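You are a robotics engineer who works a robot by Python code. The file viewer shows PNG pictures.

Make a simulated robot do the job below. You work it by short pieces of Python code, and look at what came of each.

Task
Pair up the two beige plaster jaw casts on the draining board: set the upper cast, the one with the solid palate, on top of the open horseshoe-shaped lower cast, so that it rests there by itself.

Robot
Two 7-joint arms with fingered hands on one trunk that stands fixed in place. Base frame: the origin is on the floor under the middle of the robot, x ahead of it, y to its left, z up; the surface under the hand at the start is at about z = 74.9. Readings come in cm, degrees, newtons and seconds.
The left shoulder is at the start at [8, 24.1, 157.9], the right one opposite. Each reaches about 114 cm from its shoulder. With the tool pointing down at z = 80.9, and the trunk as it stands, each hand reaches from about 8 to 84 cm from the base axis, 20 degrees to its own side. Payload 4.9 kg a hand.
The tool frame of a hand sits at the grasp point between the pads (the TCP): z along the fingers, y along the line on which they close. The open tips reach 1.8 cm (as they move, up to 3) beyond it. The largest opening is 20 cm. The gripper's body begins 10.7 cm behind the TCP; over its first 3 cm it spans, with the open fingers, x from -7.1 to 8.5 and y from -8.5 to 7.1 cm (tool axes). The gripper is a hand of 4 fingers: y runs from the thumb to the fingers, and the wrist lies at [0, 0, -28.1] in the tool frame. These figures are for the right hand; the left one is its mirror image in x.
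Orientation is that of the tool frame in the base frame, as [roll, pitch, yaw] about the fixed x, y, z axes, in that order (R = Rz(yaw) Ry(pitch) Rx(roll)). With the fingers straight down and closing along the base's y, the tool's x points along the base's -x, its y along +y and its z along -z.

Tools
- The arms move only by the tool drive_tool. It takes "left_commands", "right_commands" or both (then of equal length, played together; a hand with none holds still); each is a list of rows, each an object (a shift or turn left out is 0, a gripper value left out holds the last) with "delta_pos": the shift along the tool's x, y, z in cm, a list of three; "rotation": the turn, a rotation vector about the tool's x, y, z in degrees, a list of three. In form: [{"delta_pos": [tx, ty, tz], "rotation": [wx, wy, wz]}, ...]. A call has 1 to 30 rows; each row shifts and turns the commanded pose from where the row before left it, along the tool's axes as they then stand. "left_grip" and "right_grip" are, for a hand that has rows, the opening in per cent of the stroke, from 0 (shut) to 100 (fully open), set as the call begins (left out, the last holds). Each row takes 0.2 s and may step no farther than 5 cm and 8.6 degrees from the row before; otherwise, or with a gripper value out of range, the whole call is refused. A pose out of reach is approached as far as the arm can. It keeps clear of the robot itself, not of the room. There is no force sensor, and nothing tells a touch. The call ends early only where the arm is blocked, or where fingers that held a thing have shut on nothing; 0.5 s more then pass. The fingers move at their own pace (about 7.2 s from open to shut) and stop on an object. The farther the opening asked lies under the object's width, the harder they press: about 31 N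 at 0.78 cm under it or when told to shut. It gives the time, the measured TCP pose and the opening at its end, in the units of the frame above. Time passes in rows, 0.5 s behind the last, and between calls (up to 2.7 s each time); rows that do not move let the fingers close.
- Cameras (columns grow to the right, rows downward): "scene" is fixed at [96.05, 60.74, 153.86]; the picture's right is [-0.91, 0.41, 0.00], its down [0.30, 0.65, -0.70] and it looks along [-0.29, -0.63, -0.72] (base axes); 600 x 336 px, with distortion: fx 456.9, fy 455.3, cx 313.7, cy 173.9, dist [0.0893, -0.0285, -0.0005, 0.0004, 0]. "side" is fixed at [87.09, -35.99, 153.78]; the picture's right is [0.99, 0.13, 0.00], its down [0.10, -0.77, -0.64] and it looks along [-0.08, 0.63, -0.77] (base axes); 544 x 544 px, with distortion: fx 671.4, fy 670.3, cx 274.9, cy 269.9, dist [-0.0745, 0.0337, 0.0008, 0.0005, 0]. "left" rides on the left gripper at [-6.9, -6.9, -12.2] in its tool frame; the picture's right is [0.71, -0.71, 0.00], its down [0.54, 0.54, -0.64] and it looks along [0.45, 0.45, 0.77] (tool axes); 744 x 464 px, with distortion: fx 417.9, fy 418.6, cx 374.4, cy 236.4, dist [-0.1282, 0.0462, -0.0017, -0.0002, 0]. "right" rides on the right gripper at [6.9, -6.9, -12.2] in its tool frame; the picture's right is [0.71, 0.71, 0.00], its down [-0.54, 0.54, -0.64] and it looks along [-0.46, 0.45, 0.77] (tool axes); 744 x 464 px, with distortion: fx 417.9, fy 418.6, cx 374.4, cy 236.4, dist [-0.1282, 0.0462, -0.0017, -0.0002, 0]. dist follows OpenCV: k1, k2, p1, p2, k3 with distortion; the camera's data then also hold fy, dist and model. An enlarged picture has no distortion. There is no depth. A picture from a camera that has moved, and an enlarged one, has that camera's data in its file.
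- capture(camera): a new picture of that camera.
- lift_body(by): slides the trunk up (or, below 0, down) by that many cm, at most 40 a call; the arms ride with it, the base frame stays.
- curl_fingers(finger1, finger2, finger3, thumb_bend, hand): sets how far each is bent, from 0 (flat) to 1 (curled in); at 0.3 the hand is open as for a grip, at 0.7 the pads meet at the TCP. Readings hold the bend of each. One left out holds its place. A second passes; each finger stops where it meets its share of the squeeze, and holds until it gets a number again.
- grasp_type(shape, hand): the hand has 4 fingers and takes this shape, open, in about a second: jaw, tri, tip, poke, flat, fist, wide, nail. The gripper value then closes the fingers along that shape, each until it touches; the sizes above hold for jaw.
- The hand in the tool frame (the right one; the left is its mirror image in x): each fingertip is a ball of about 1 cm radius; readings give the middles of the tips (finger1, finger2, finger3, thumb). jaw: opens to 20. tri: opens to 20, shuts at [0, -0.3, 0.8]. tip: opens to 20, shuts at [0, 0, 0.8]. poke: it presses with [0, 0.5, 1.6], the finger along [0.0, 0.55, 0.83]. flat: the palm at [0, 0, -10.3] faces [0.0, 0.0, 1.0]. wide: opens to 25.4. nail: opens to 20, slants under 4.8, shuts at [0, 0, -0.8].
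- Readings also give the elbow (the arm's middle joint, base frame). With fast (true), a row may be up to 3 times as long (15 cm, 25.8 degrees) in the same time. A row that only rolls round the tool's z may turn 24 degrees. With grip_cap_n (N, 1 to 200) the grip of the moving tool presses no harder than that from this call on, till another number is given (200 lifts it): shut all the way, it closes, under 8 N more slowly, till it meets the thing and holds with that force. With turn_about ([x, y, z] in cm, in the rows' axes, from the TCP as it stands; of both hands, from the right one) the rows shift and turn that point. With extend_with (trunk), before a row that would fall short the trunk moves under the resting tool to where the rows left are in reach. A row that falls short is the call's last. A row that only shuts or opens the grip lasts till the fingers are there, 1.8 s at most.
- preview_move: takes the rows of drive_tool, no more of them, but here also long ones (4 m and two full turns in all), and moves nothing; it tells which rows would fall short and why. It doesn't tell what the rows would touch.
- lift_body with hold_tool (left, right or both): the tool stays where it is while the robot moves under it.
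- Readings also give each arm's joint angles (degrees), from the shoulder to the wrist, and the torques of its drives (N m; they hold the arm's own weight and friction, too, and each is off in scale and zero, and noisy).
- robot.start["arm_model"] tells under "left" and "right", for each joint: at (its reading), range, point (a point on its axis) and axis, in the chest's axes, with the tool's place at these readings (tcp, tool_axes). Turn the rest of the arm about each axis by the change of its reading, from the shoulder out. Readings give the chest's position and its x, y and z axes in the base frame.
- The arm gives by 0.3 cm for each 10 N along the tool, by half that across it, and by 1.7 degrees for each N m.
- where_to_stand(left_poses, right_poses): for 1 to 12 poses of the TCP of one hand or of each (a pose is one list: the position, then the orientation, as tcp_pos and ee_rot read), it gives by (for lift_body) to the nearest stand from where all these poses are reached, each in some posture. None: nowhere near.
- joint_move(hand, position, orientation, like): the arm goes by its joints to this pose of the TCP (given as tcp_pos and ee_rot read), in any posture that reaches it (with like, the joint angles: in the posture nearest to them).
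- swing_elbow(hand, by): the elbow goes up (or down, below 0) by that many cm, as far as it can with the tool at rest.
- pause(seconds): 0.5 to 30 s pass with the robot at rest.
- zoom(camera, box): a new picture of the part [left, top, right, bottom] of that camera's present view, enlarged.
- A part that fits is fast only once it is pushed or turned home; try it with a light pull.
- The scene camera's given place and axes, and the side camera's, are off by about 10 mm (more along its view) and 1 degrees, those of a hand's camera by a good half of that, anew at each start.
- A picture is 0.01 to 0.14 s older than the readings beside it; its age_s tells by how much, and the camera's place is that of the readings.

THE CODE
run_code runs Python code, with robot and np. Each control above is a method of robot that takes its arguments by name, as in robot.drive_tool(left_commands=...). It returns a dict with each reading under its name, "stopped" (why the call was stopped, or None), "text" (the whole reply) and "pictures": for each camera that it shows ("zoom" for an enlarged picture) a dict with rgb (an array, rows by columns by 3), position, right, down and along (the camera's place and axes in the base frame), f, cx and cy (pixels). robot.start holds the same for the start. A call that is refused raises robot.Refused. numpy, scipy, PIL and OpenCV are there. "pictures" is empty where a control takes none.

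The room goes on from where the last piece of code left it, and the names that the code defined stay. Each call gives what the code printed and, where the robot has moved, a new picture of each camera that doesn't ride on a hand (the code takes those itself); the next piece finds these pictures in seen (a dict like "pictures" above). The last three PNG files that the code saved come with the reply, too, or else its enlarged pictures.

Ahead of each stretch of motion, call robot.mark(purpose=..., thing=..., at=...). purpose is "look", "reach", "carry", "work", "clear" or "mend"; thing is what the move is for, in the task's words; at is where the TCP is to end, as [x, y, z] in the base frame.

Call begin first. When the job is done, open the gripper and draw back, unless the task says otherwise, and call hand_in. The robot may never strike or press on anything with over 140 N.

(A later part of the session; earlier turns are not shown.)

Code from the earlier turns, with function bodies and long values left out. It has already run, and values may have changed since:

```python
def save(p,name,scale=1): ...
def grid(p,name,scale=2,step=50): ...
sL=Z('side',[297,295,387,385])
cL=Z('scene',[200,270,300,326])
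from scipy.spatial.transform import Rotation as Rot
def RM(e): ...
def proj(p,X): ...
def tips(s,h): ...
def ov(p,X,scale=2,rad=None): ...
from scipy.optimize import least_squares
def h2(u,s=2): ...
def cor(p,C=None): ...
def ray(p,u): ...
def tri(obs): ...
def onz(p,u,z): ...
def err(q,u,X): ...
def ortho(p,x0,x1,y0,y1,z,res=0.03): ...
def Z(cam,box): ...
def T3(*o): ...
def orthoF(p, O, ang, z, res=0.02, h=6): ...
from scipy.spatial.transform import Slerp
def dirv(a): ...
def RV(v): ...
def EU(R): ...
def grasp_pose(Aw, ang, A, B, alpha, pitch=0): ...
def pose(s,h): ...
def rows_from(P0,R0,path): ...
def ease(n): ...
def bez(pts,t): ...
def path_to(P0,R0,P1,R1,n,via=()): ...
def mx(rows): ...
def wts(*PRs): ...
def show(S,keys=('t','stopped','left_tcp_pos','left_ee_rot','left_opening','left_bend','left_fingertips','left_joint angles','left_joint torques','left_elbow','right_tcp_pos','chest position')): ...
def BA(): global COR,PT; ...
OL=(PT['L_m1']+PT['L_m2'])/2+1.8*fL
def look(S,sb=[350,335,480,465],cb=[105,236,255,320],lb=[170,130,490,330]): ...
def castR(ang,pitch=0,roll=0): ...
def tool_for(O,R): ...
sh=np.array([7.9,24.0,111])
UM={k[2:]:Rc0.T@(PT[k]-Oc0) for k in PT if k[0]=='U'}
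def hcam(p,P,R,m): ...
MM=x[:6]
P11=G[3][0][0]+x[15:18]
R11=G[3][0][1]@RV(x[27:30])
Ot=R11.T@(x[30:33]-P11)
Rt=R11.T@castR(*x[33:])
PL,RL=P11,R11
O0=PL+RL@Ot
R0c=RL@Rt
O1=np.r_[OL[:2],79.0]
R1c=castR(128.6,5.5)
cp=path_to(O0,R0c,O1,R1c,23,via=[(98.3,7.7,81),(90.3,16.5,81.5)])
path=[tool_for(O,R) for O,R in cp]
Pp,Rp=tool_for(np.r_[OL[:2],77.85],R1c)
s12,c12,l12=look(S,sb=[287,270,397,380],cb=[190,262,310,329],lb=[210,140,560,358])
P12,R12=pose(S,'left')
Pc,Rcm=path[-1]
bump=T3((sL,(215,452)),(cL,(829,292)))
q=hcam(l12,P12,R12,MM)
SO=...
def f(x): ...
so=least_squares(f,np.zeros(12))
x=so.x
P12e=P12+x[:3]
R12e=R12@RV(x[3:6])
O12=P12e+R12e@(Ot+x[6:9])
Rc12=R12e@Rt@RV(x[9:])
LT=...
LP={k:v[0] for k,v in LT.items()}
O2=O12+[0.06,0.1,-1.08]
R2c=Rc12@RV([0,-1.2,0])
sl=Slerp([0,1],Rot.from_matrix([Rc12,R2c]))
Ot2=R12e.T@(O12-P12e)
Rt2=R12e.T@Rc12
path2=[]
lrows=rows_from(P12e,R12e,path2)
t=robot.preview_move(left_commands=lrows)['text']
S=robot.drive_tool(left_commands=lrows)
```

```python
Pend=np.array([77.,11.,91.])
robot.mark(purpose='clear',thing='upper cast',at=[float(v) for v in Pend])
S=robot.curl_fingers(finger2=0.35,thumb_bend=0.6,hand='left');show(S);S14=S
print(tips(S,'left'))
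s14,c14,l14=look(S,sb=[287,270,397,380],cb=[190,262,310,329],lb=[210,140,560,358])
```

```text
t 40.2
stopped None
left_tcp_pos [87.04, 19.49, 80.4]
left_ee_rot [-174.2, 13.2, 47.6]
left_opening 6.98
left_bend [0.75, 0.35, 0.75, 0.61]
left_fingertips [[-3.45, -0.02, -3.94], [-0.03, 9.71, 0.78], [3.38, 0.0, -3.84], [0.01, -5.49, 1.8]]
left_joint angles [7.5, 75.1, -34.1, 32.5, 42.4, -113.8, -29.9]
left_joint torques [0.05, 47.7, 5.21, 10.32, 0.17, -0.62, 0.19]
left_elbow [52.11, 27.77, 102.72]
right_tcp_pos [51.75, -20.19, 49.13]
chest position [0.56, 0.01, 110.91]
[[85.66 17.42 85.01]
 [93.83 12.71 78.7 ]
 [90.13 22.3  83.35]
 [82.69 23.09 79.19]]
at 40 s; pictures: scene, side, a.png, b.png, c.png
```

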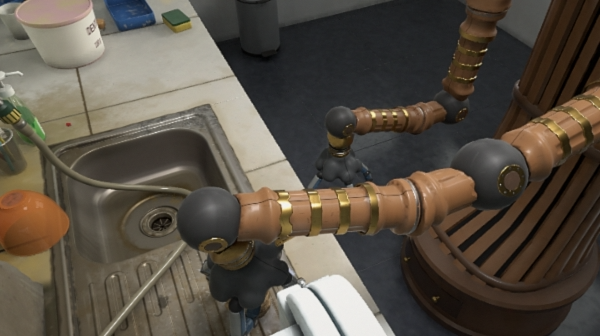

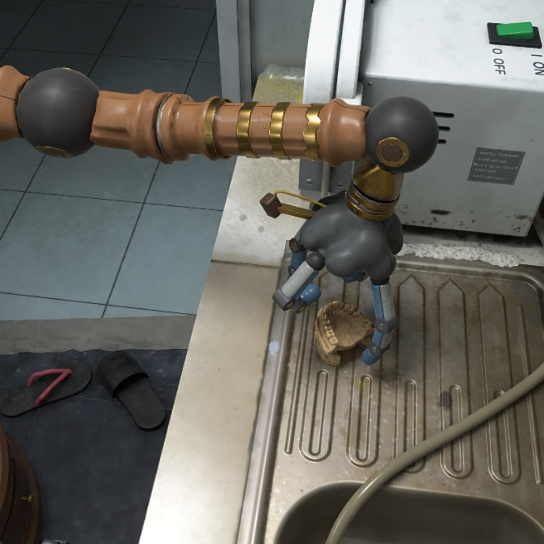

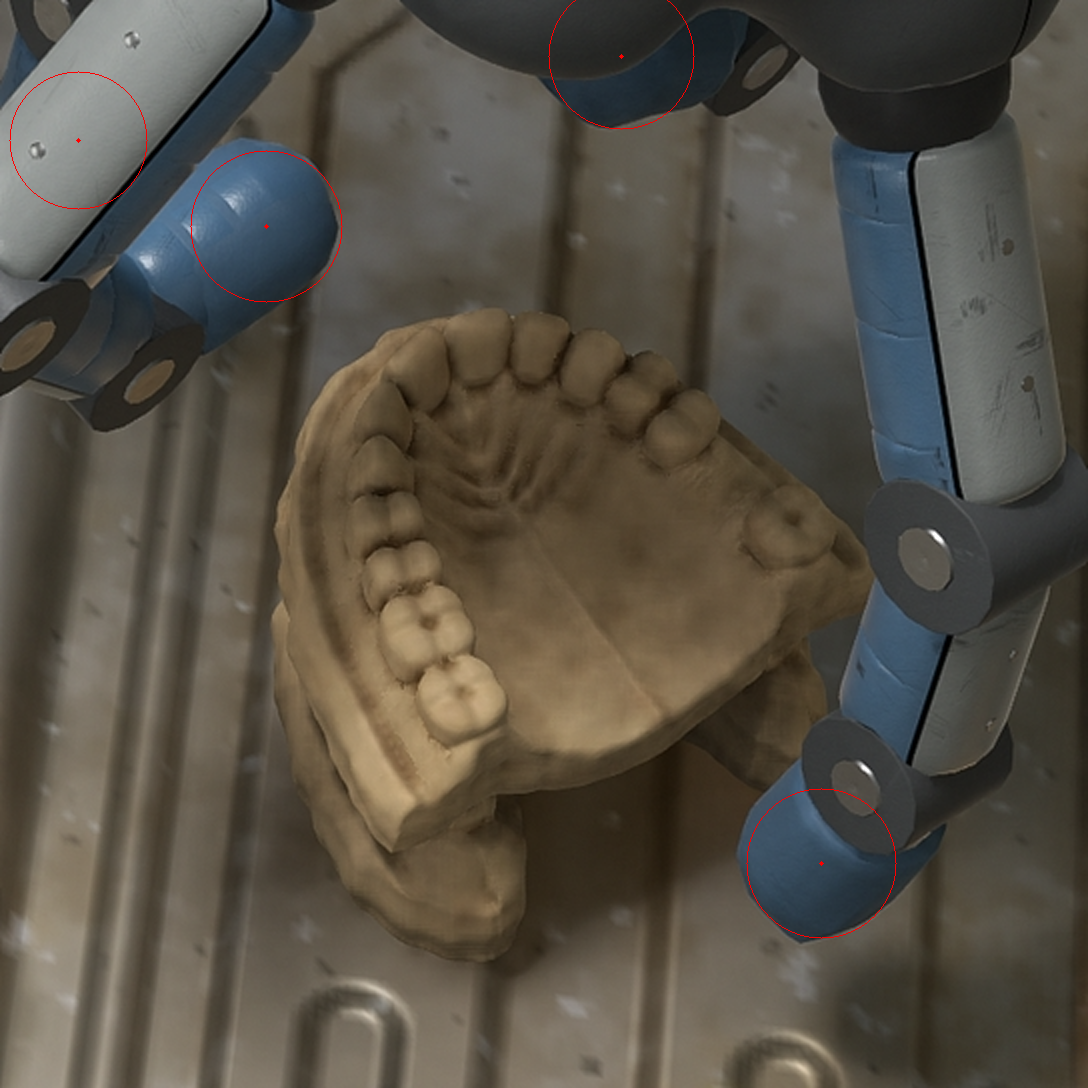

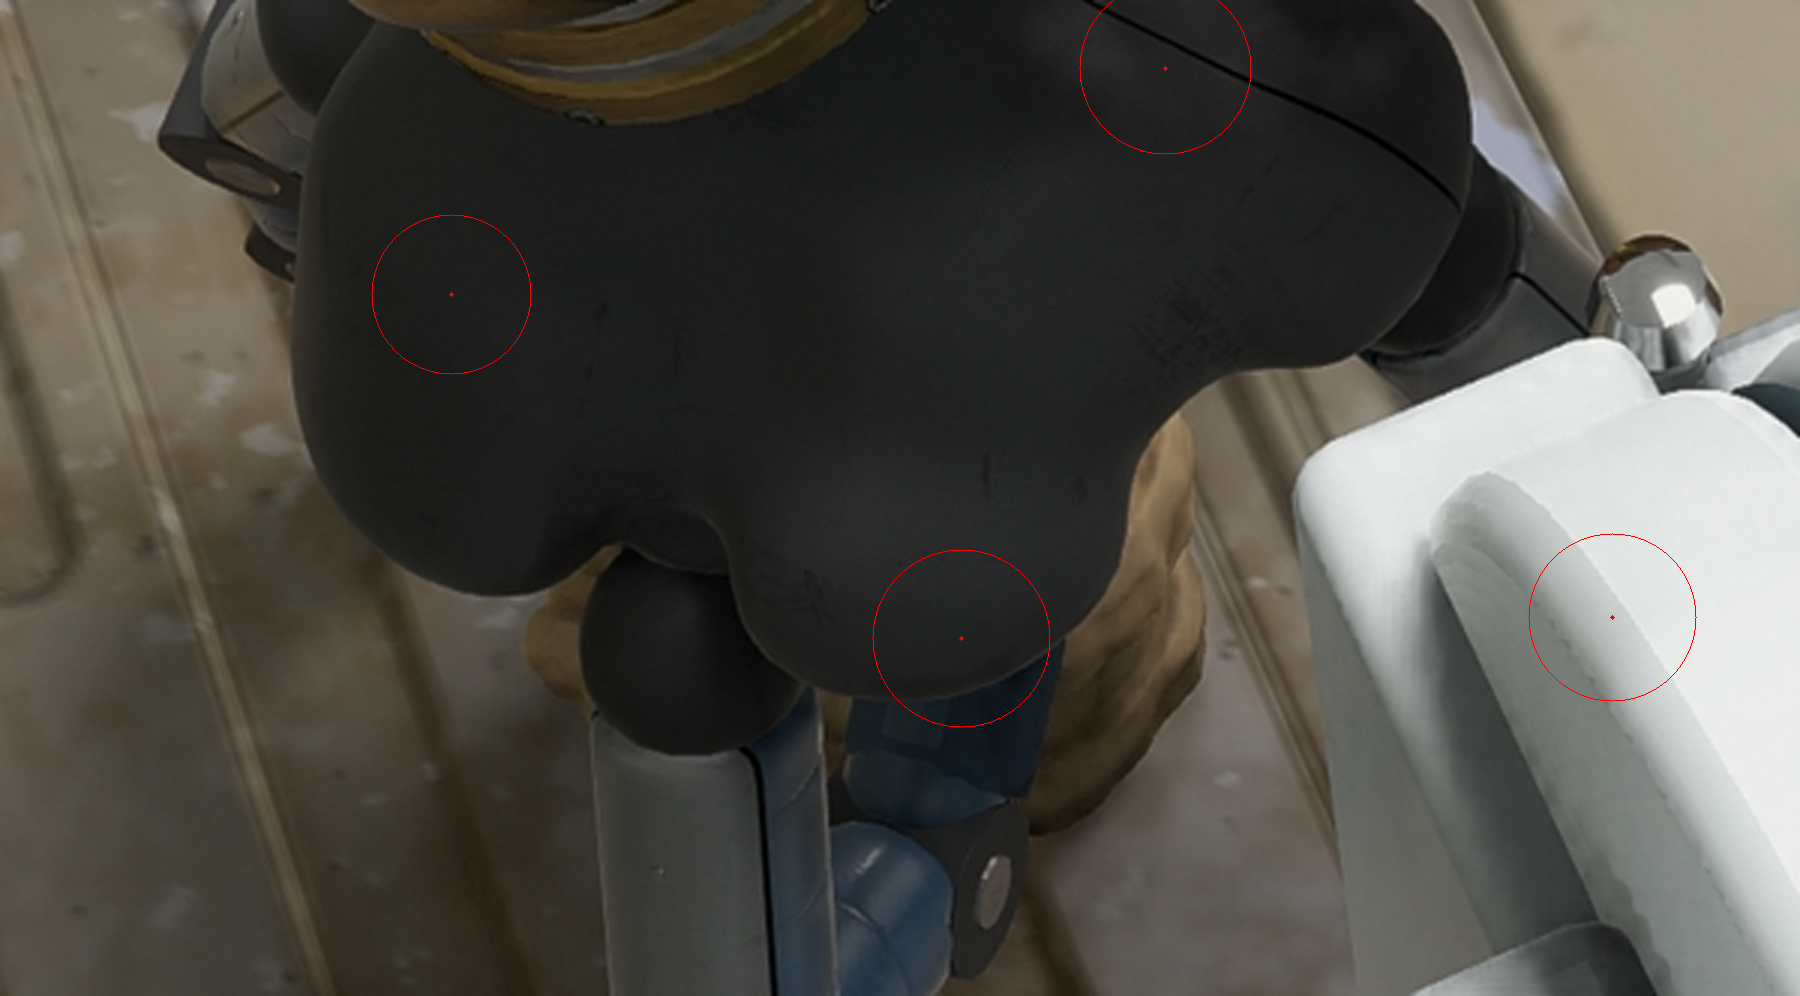

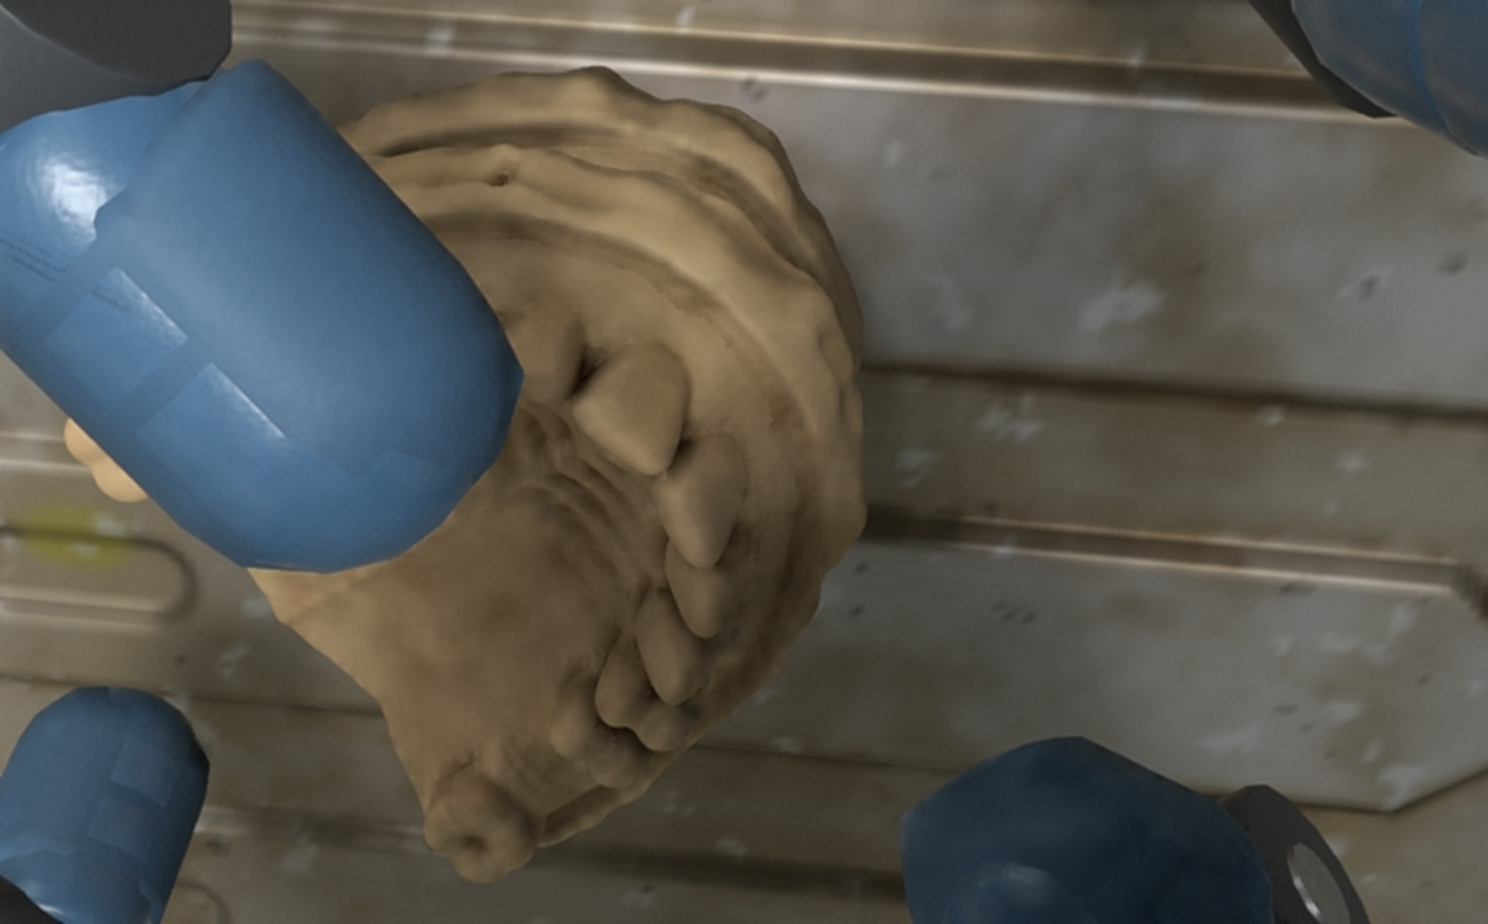

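```python
PL,RL=pose(S,'left')
Pend=np.array([79.,7.,90.]);Rend=RV([0,-22,0])@RL
path=path_to(PL,RL,Pend,Rend,14,via=[PL+[0,-1,6],(85,11,89)])
for P,R in path:
    W=P+R@[0,0,-28.1];print(P+R@[0,9.71,.78],P+R@[0,-5.7,1.8],P+R@[5.9,0,-3.2],P+R@[9.1,0,-5.9],W,round(np.linalg.norm(W-sh),1))
lrows=rows_from(PL,RL,path);print(mx(lrows))
t=robot.preview_move(left_commands=lrows)['text'];print(t);assert t.startswith('every row')
robot.mark(purpose='clear',thing='upper cast',at=[float(v) for v in Pend])
S=robot.drive_tool(left_commands=lrows);show(S)
sE=Z('side',[287,270,397,380]);cE=Z('scene',[190,258,310,325]);lE=robot.capture(camera='left')['pictures']['left']
grid(sE,'a.png');grid(cE,'b.png');grid(lE,'c.png')
```

```text
[93.85 12.69 78.95] [82.54 23.19 79.42] [91.63 24.01 82.4 ] [94.34 26.58 84.3 ] [ 93.31  22.25 107.87] 85.5
[93.86 12.54 79.69] [82.54 23.04 80.  ] [91.59 23.86 83.11] [94.27 26.43 85.04] [ 92.91  22.09 108.6 ] 85.1
[93.84 12.19 80.82] [82.51 22.69 80.87] [91.49 23.5  84.19] [94.12 26.07 86.18] [ 92.22  21.74 109.71] 84.4
[93.72 11.54 82.22] [82.4  22.04 81.93] [91.27 22.86 85.52] [93.85 25.43 87.59] [ 91.23  21.1  111.05] 83.4
[93.46 10.55 83.76] [82.15 21.05 83.05] [90.89 21.87 86.96] [93.39 24.44 89.13] [ 89.92  20.11 112.47] 82.1
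[92.99  9.21 85.28] [81.72 19.71 84.12] [90.29 20.53 88.38] [92.7  23.1  90.65] [ 88.29  18.77 113.83] 80.6
[92.28  7.61 86.69] [81.07 18.11 85.05] [89.45 18.93 89.67] [91.76 21.5  92.04] [ 86.36  17.17 115.01] 78.9
[91.33  5.9  87.92] [80.2 16.4 85.8] [88.38 17.22 90.78] [90.59 19.79 93.24] [ 84.21  15.46 115.96] 76.9
[90.2   4.25 88.93] [79.17 14.75 86.36] [87.14 15.57 91.66] [89.24 18.14 94.21] [ 81.95  13.81 116.66] 75.0
[88.98  2.81 89.71] [78.05 13.31 86.74] [85.82 14.12 92.33] [87.83 16.69 94.96] [ 79.73  12.36 117.12] 73.0
[87.81  1.66 90.28] [76.97 12.16 86.99] [84.57 12.98 92.81] [86.5  15.55 95.49] [ 77.73  11.22 117.4 ] 71.3
[86.83  0.86 90.67] [76.07 11.36 87.13] [83.54 12.18 93.12] [85.4  14.75 95.85] [ 76.13  10.42 117.55] 69.9
[86.18  0.39 90.89] [75.47 10.89 87.19] [82.85 11.71 93.29] [84.68 14.28 96.05] [ 75.1    9.95 117.62] 69.0
[85.95  0.24 90.96] [75.26 10.74 87.21] [82.61 11.56 93.35] [84.42 14.13 96.11] [ 74.74   9.8  117.63] 68.7
(np.float64(2.1666346629951403), np.float64(2.44773027351946))
every row is in reach
left fingertips at the last pose, as now bent (base frame): [[75.8, 5.0, 93.7], [85.7, 0.2, 90.9], [80.5, 9.8, 94.0], [75.2, 10.6, 87.3]]
t 44.0
stopped None
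left_tcp_pos [78.7, 7.05, 90.12]
left_ee_rot [170.1, -1.8, 45.6]
left_opening 5.29
left_bend [0.75, 0.35, 0.75, 0.6]
left_fingertips [[-3.45, -0.02, -3.94], [-0.03, 9.71, 0.78], [3.38, 0.0, -3.84], [-0.01, -3.51, 0.76]]
left_joint angles [24.5, 76.3, -63.9, 87.0, 69.3, -105.0, 9.7]
left_joint torques [-0.18, 38.62, 14.42, 4.44, -0.14, 0.28, 0.1]
left_elbow [49.71, 38.92, 102.18]
right_tcp_pos [51.75, -20.18, 49.13]
chest position [0.54, -0.0, 110.92]
at 44 s; pictures: scene, side, a.png, b.png, c.png
```

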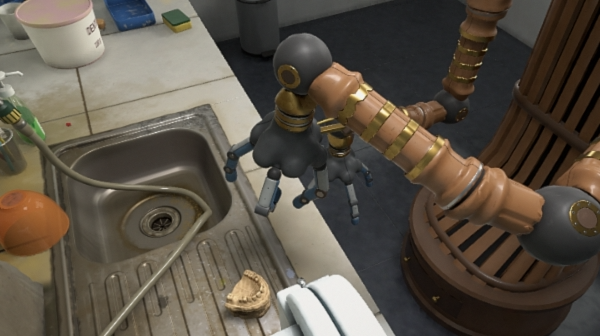

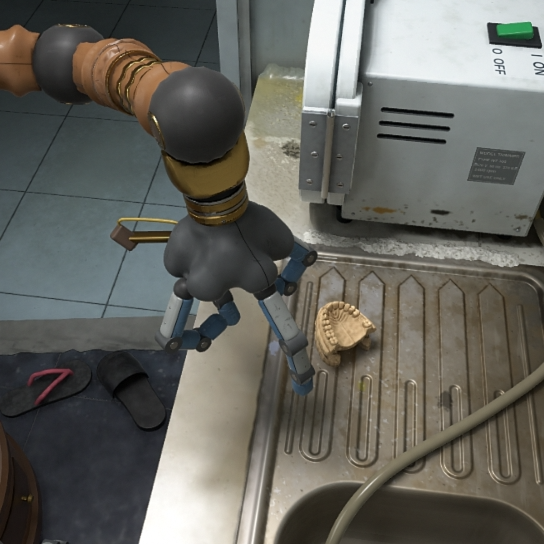

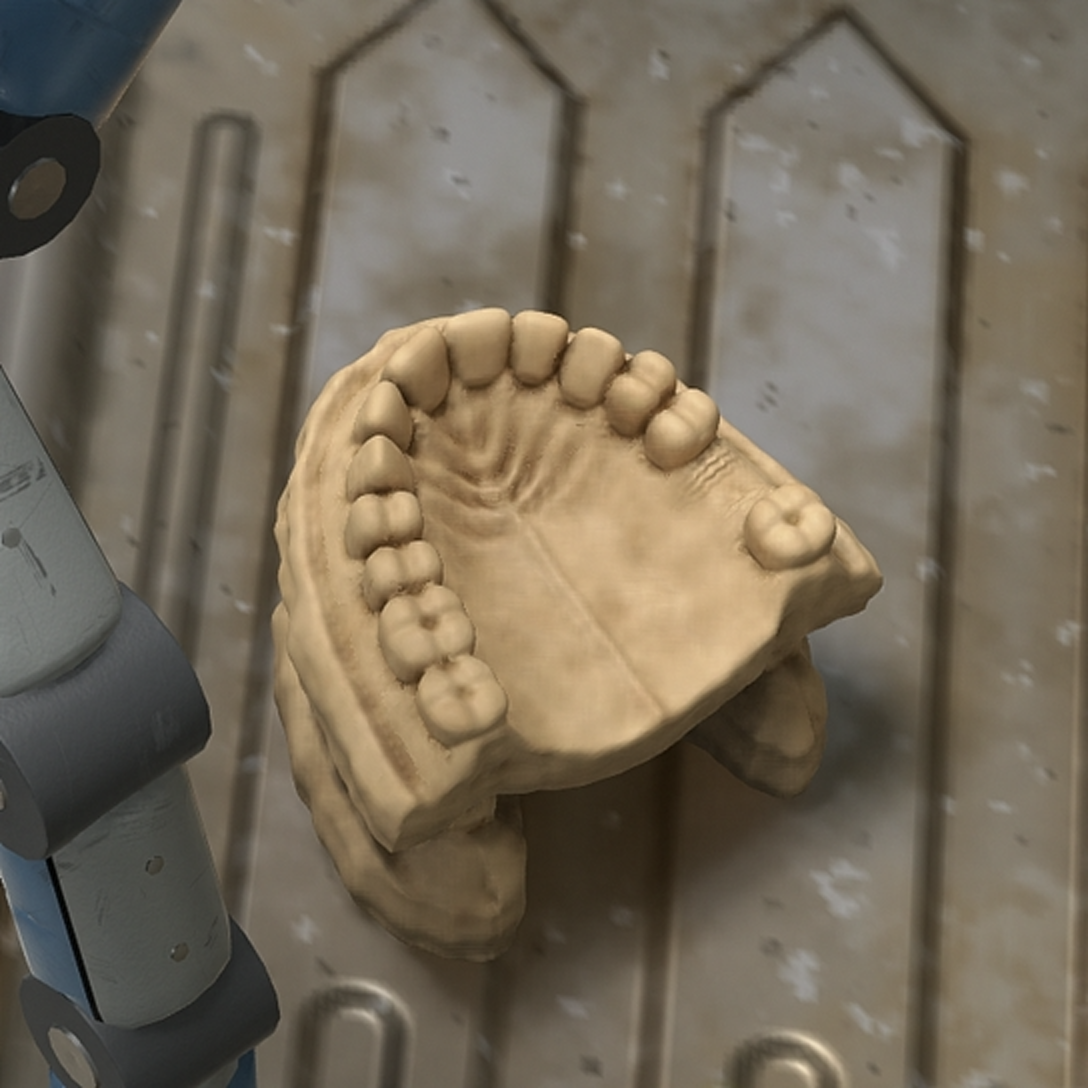

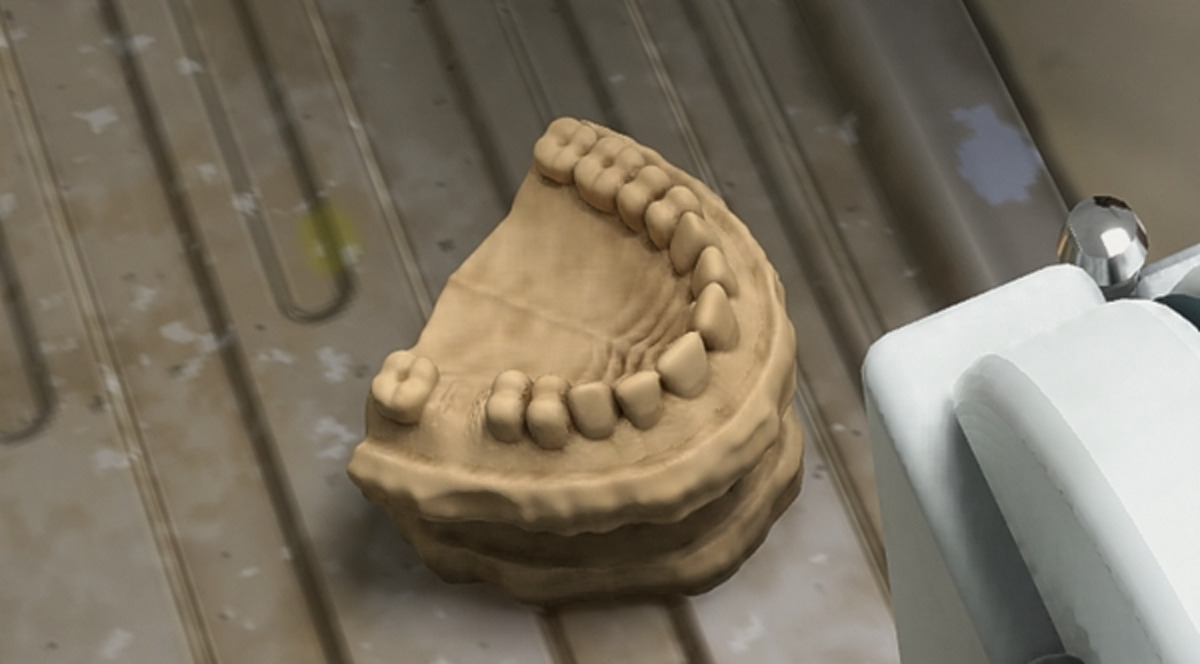

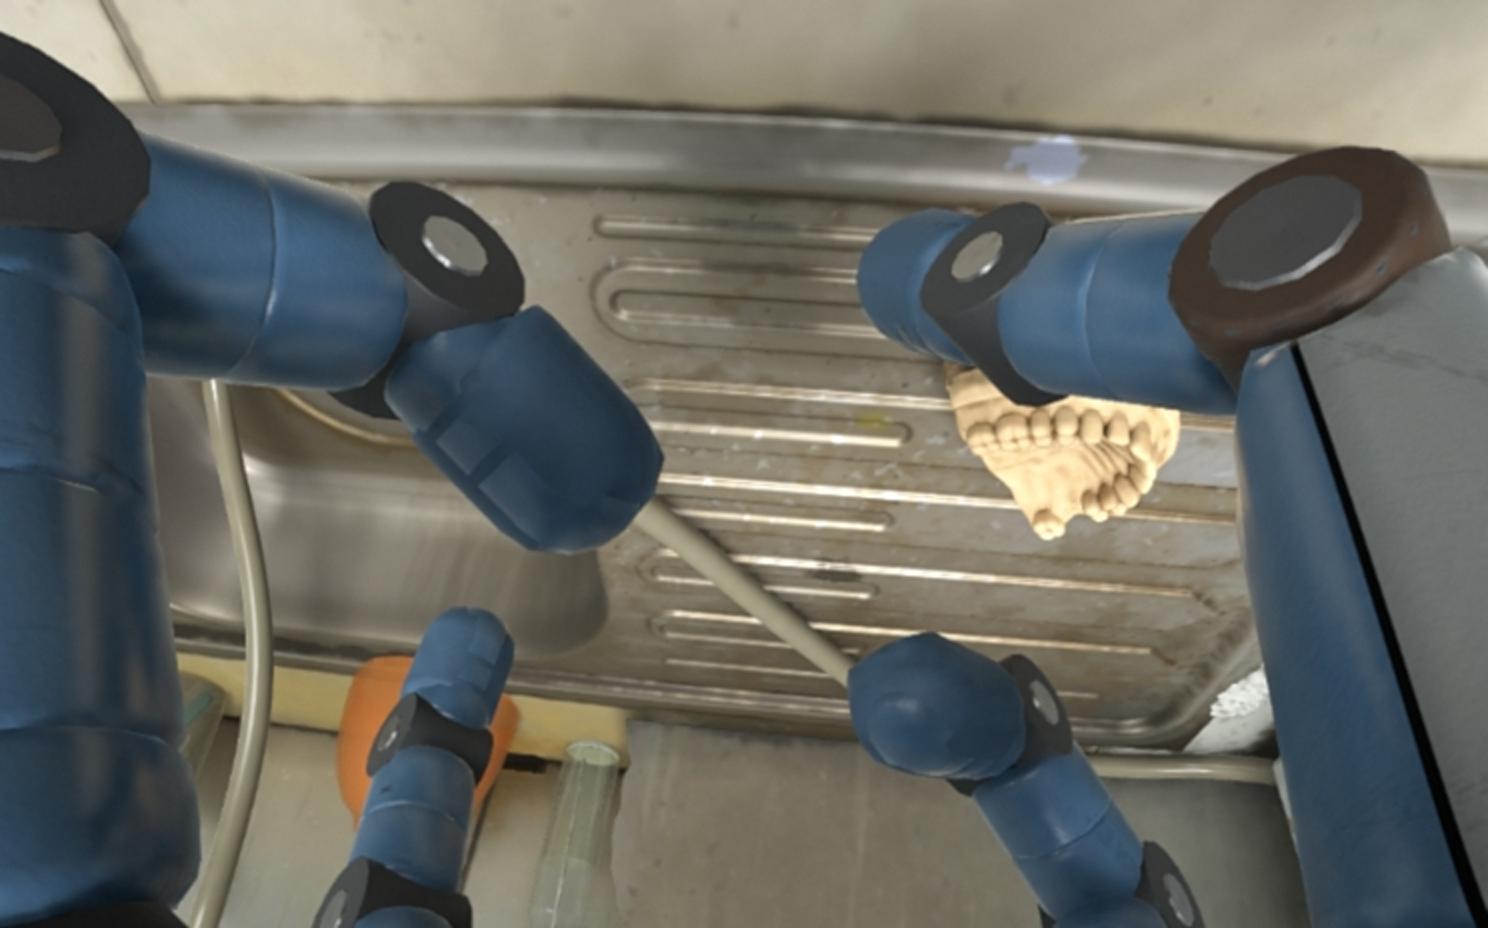

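Request:
hand_in()

```text
Handed in.
```

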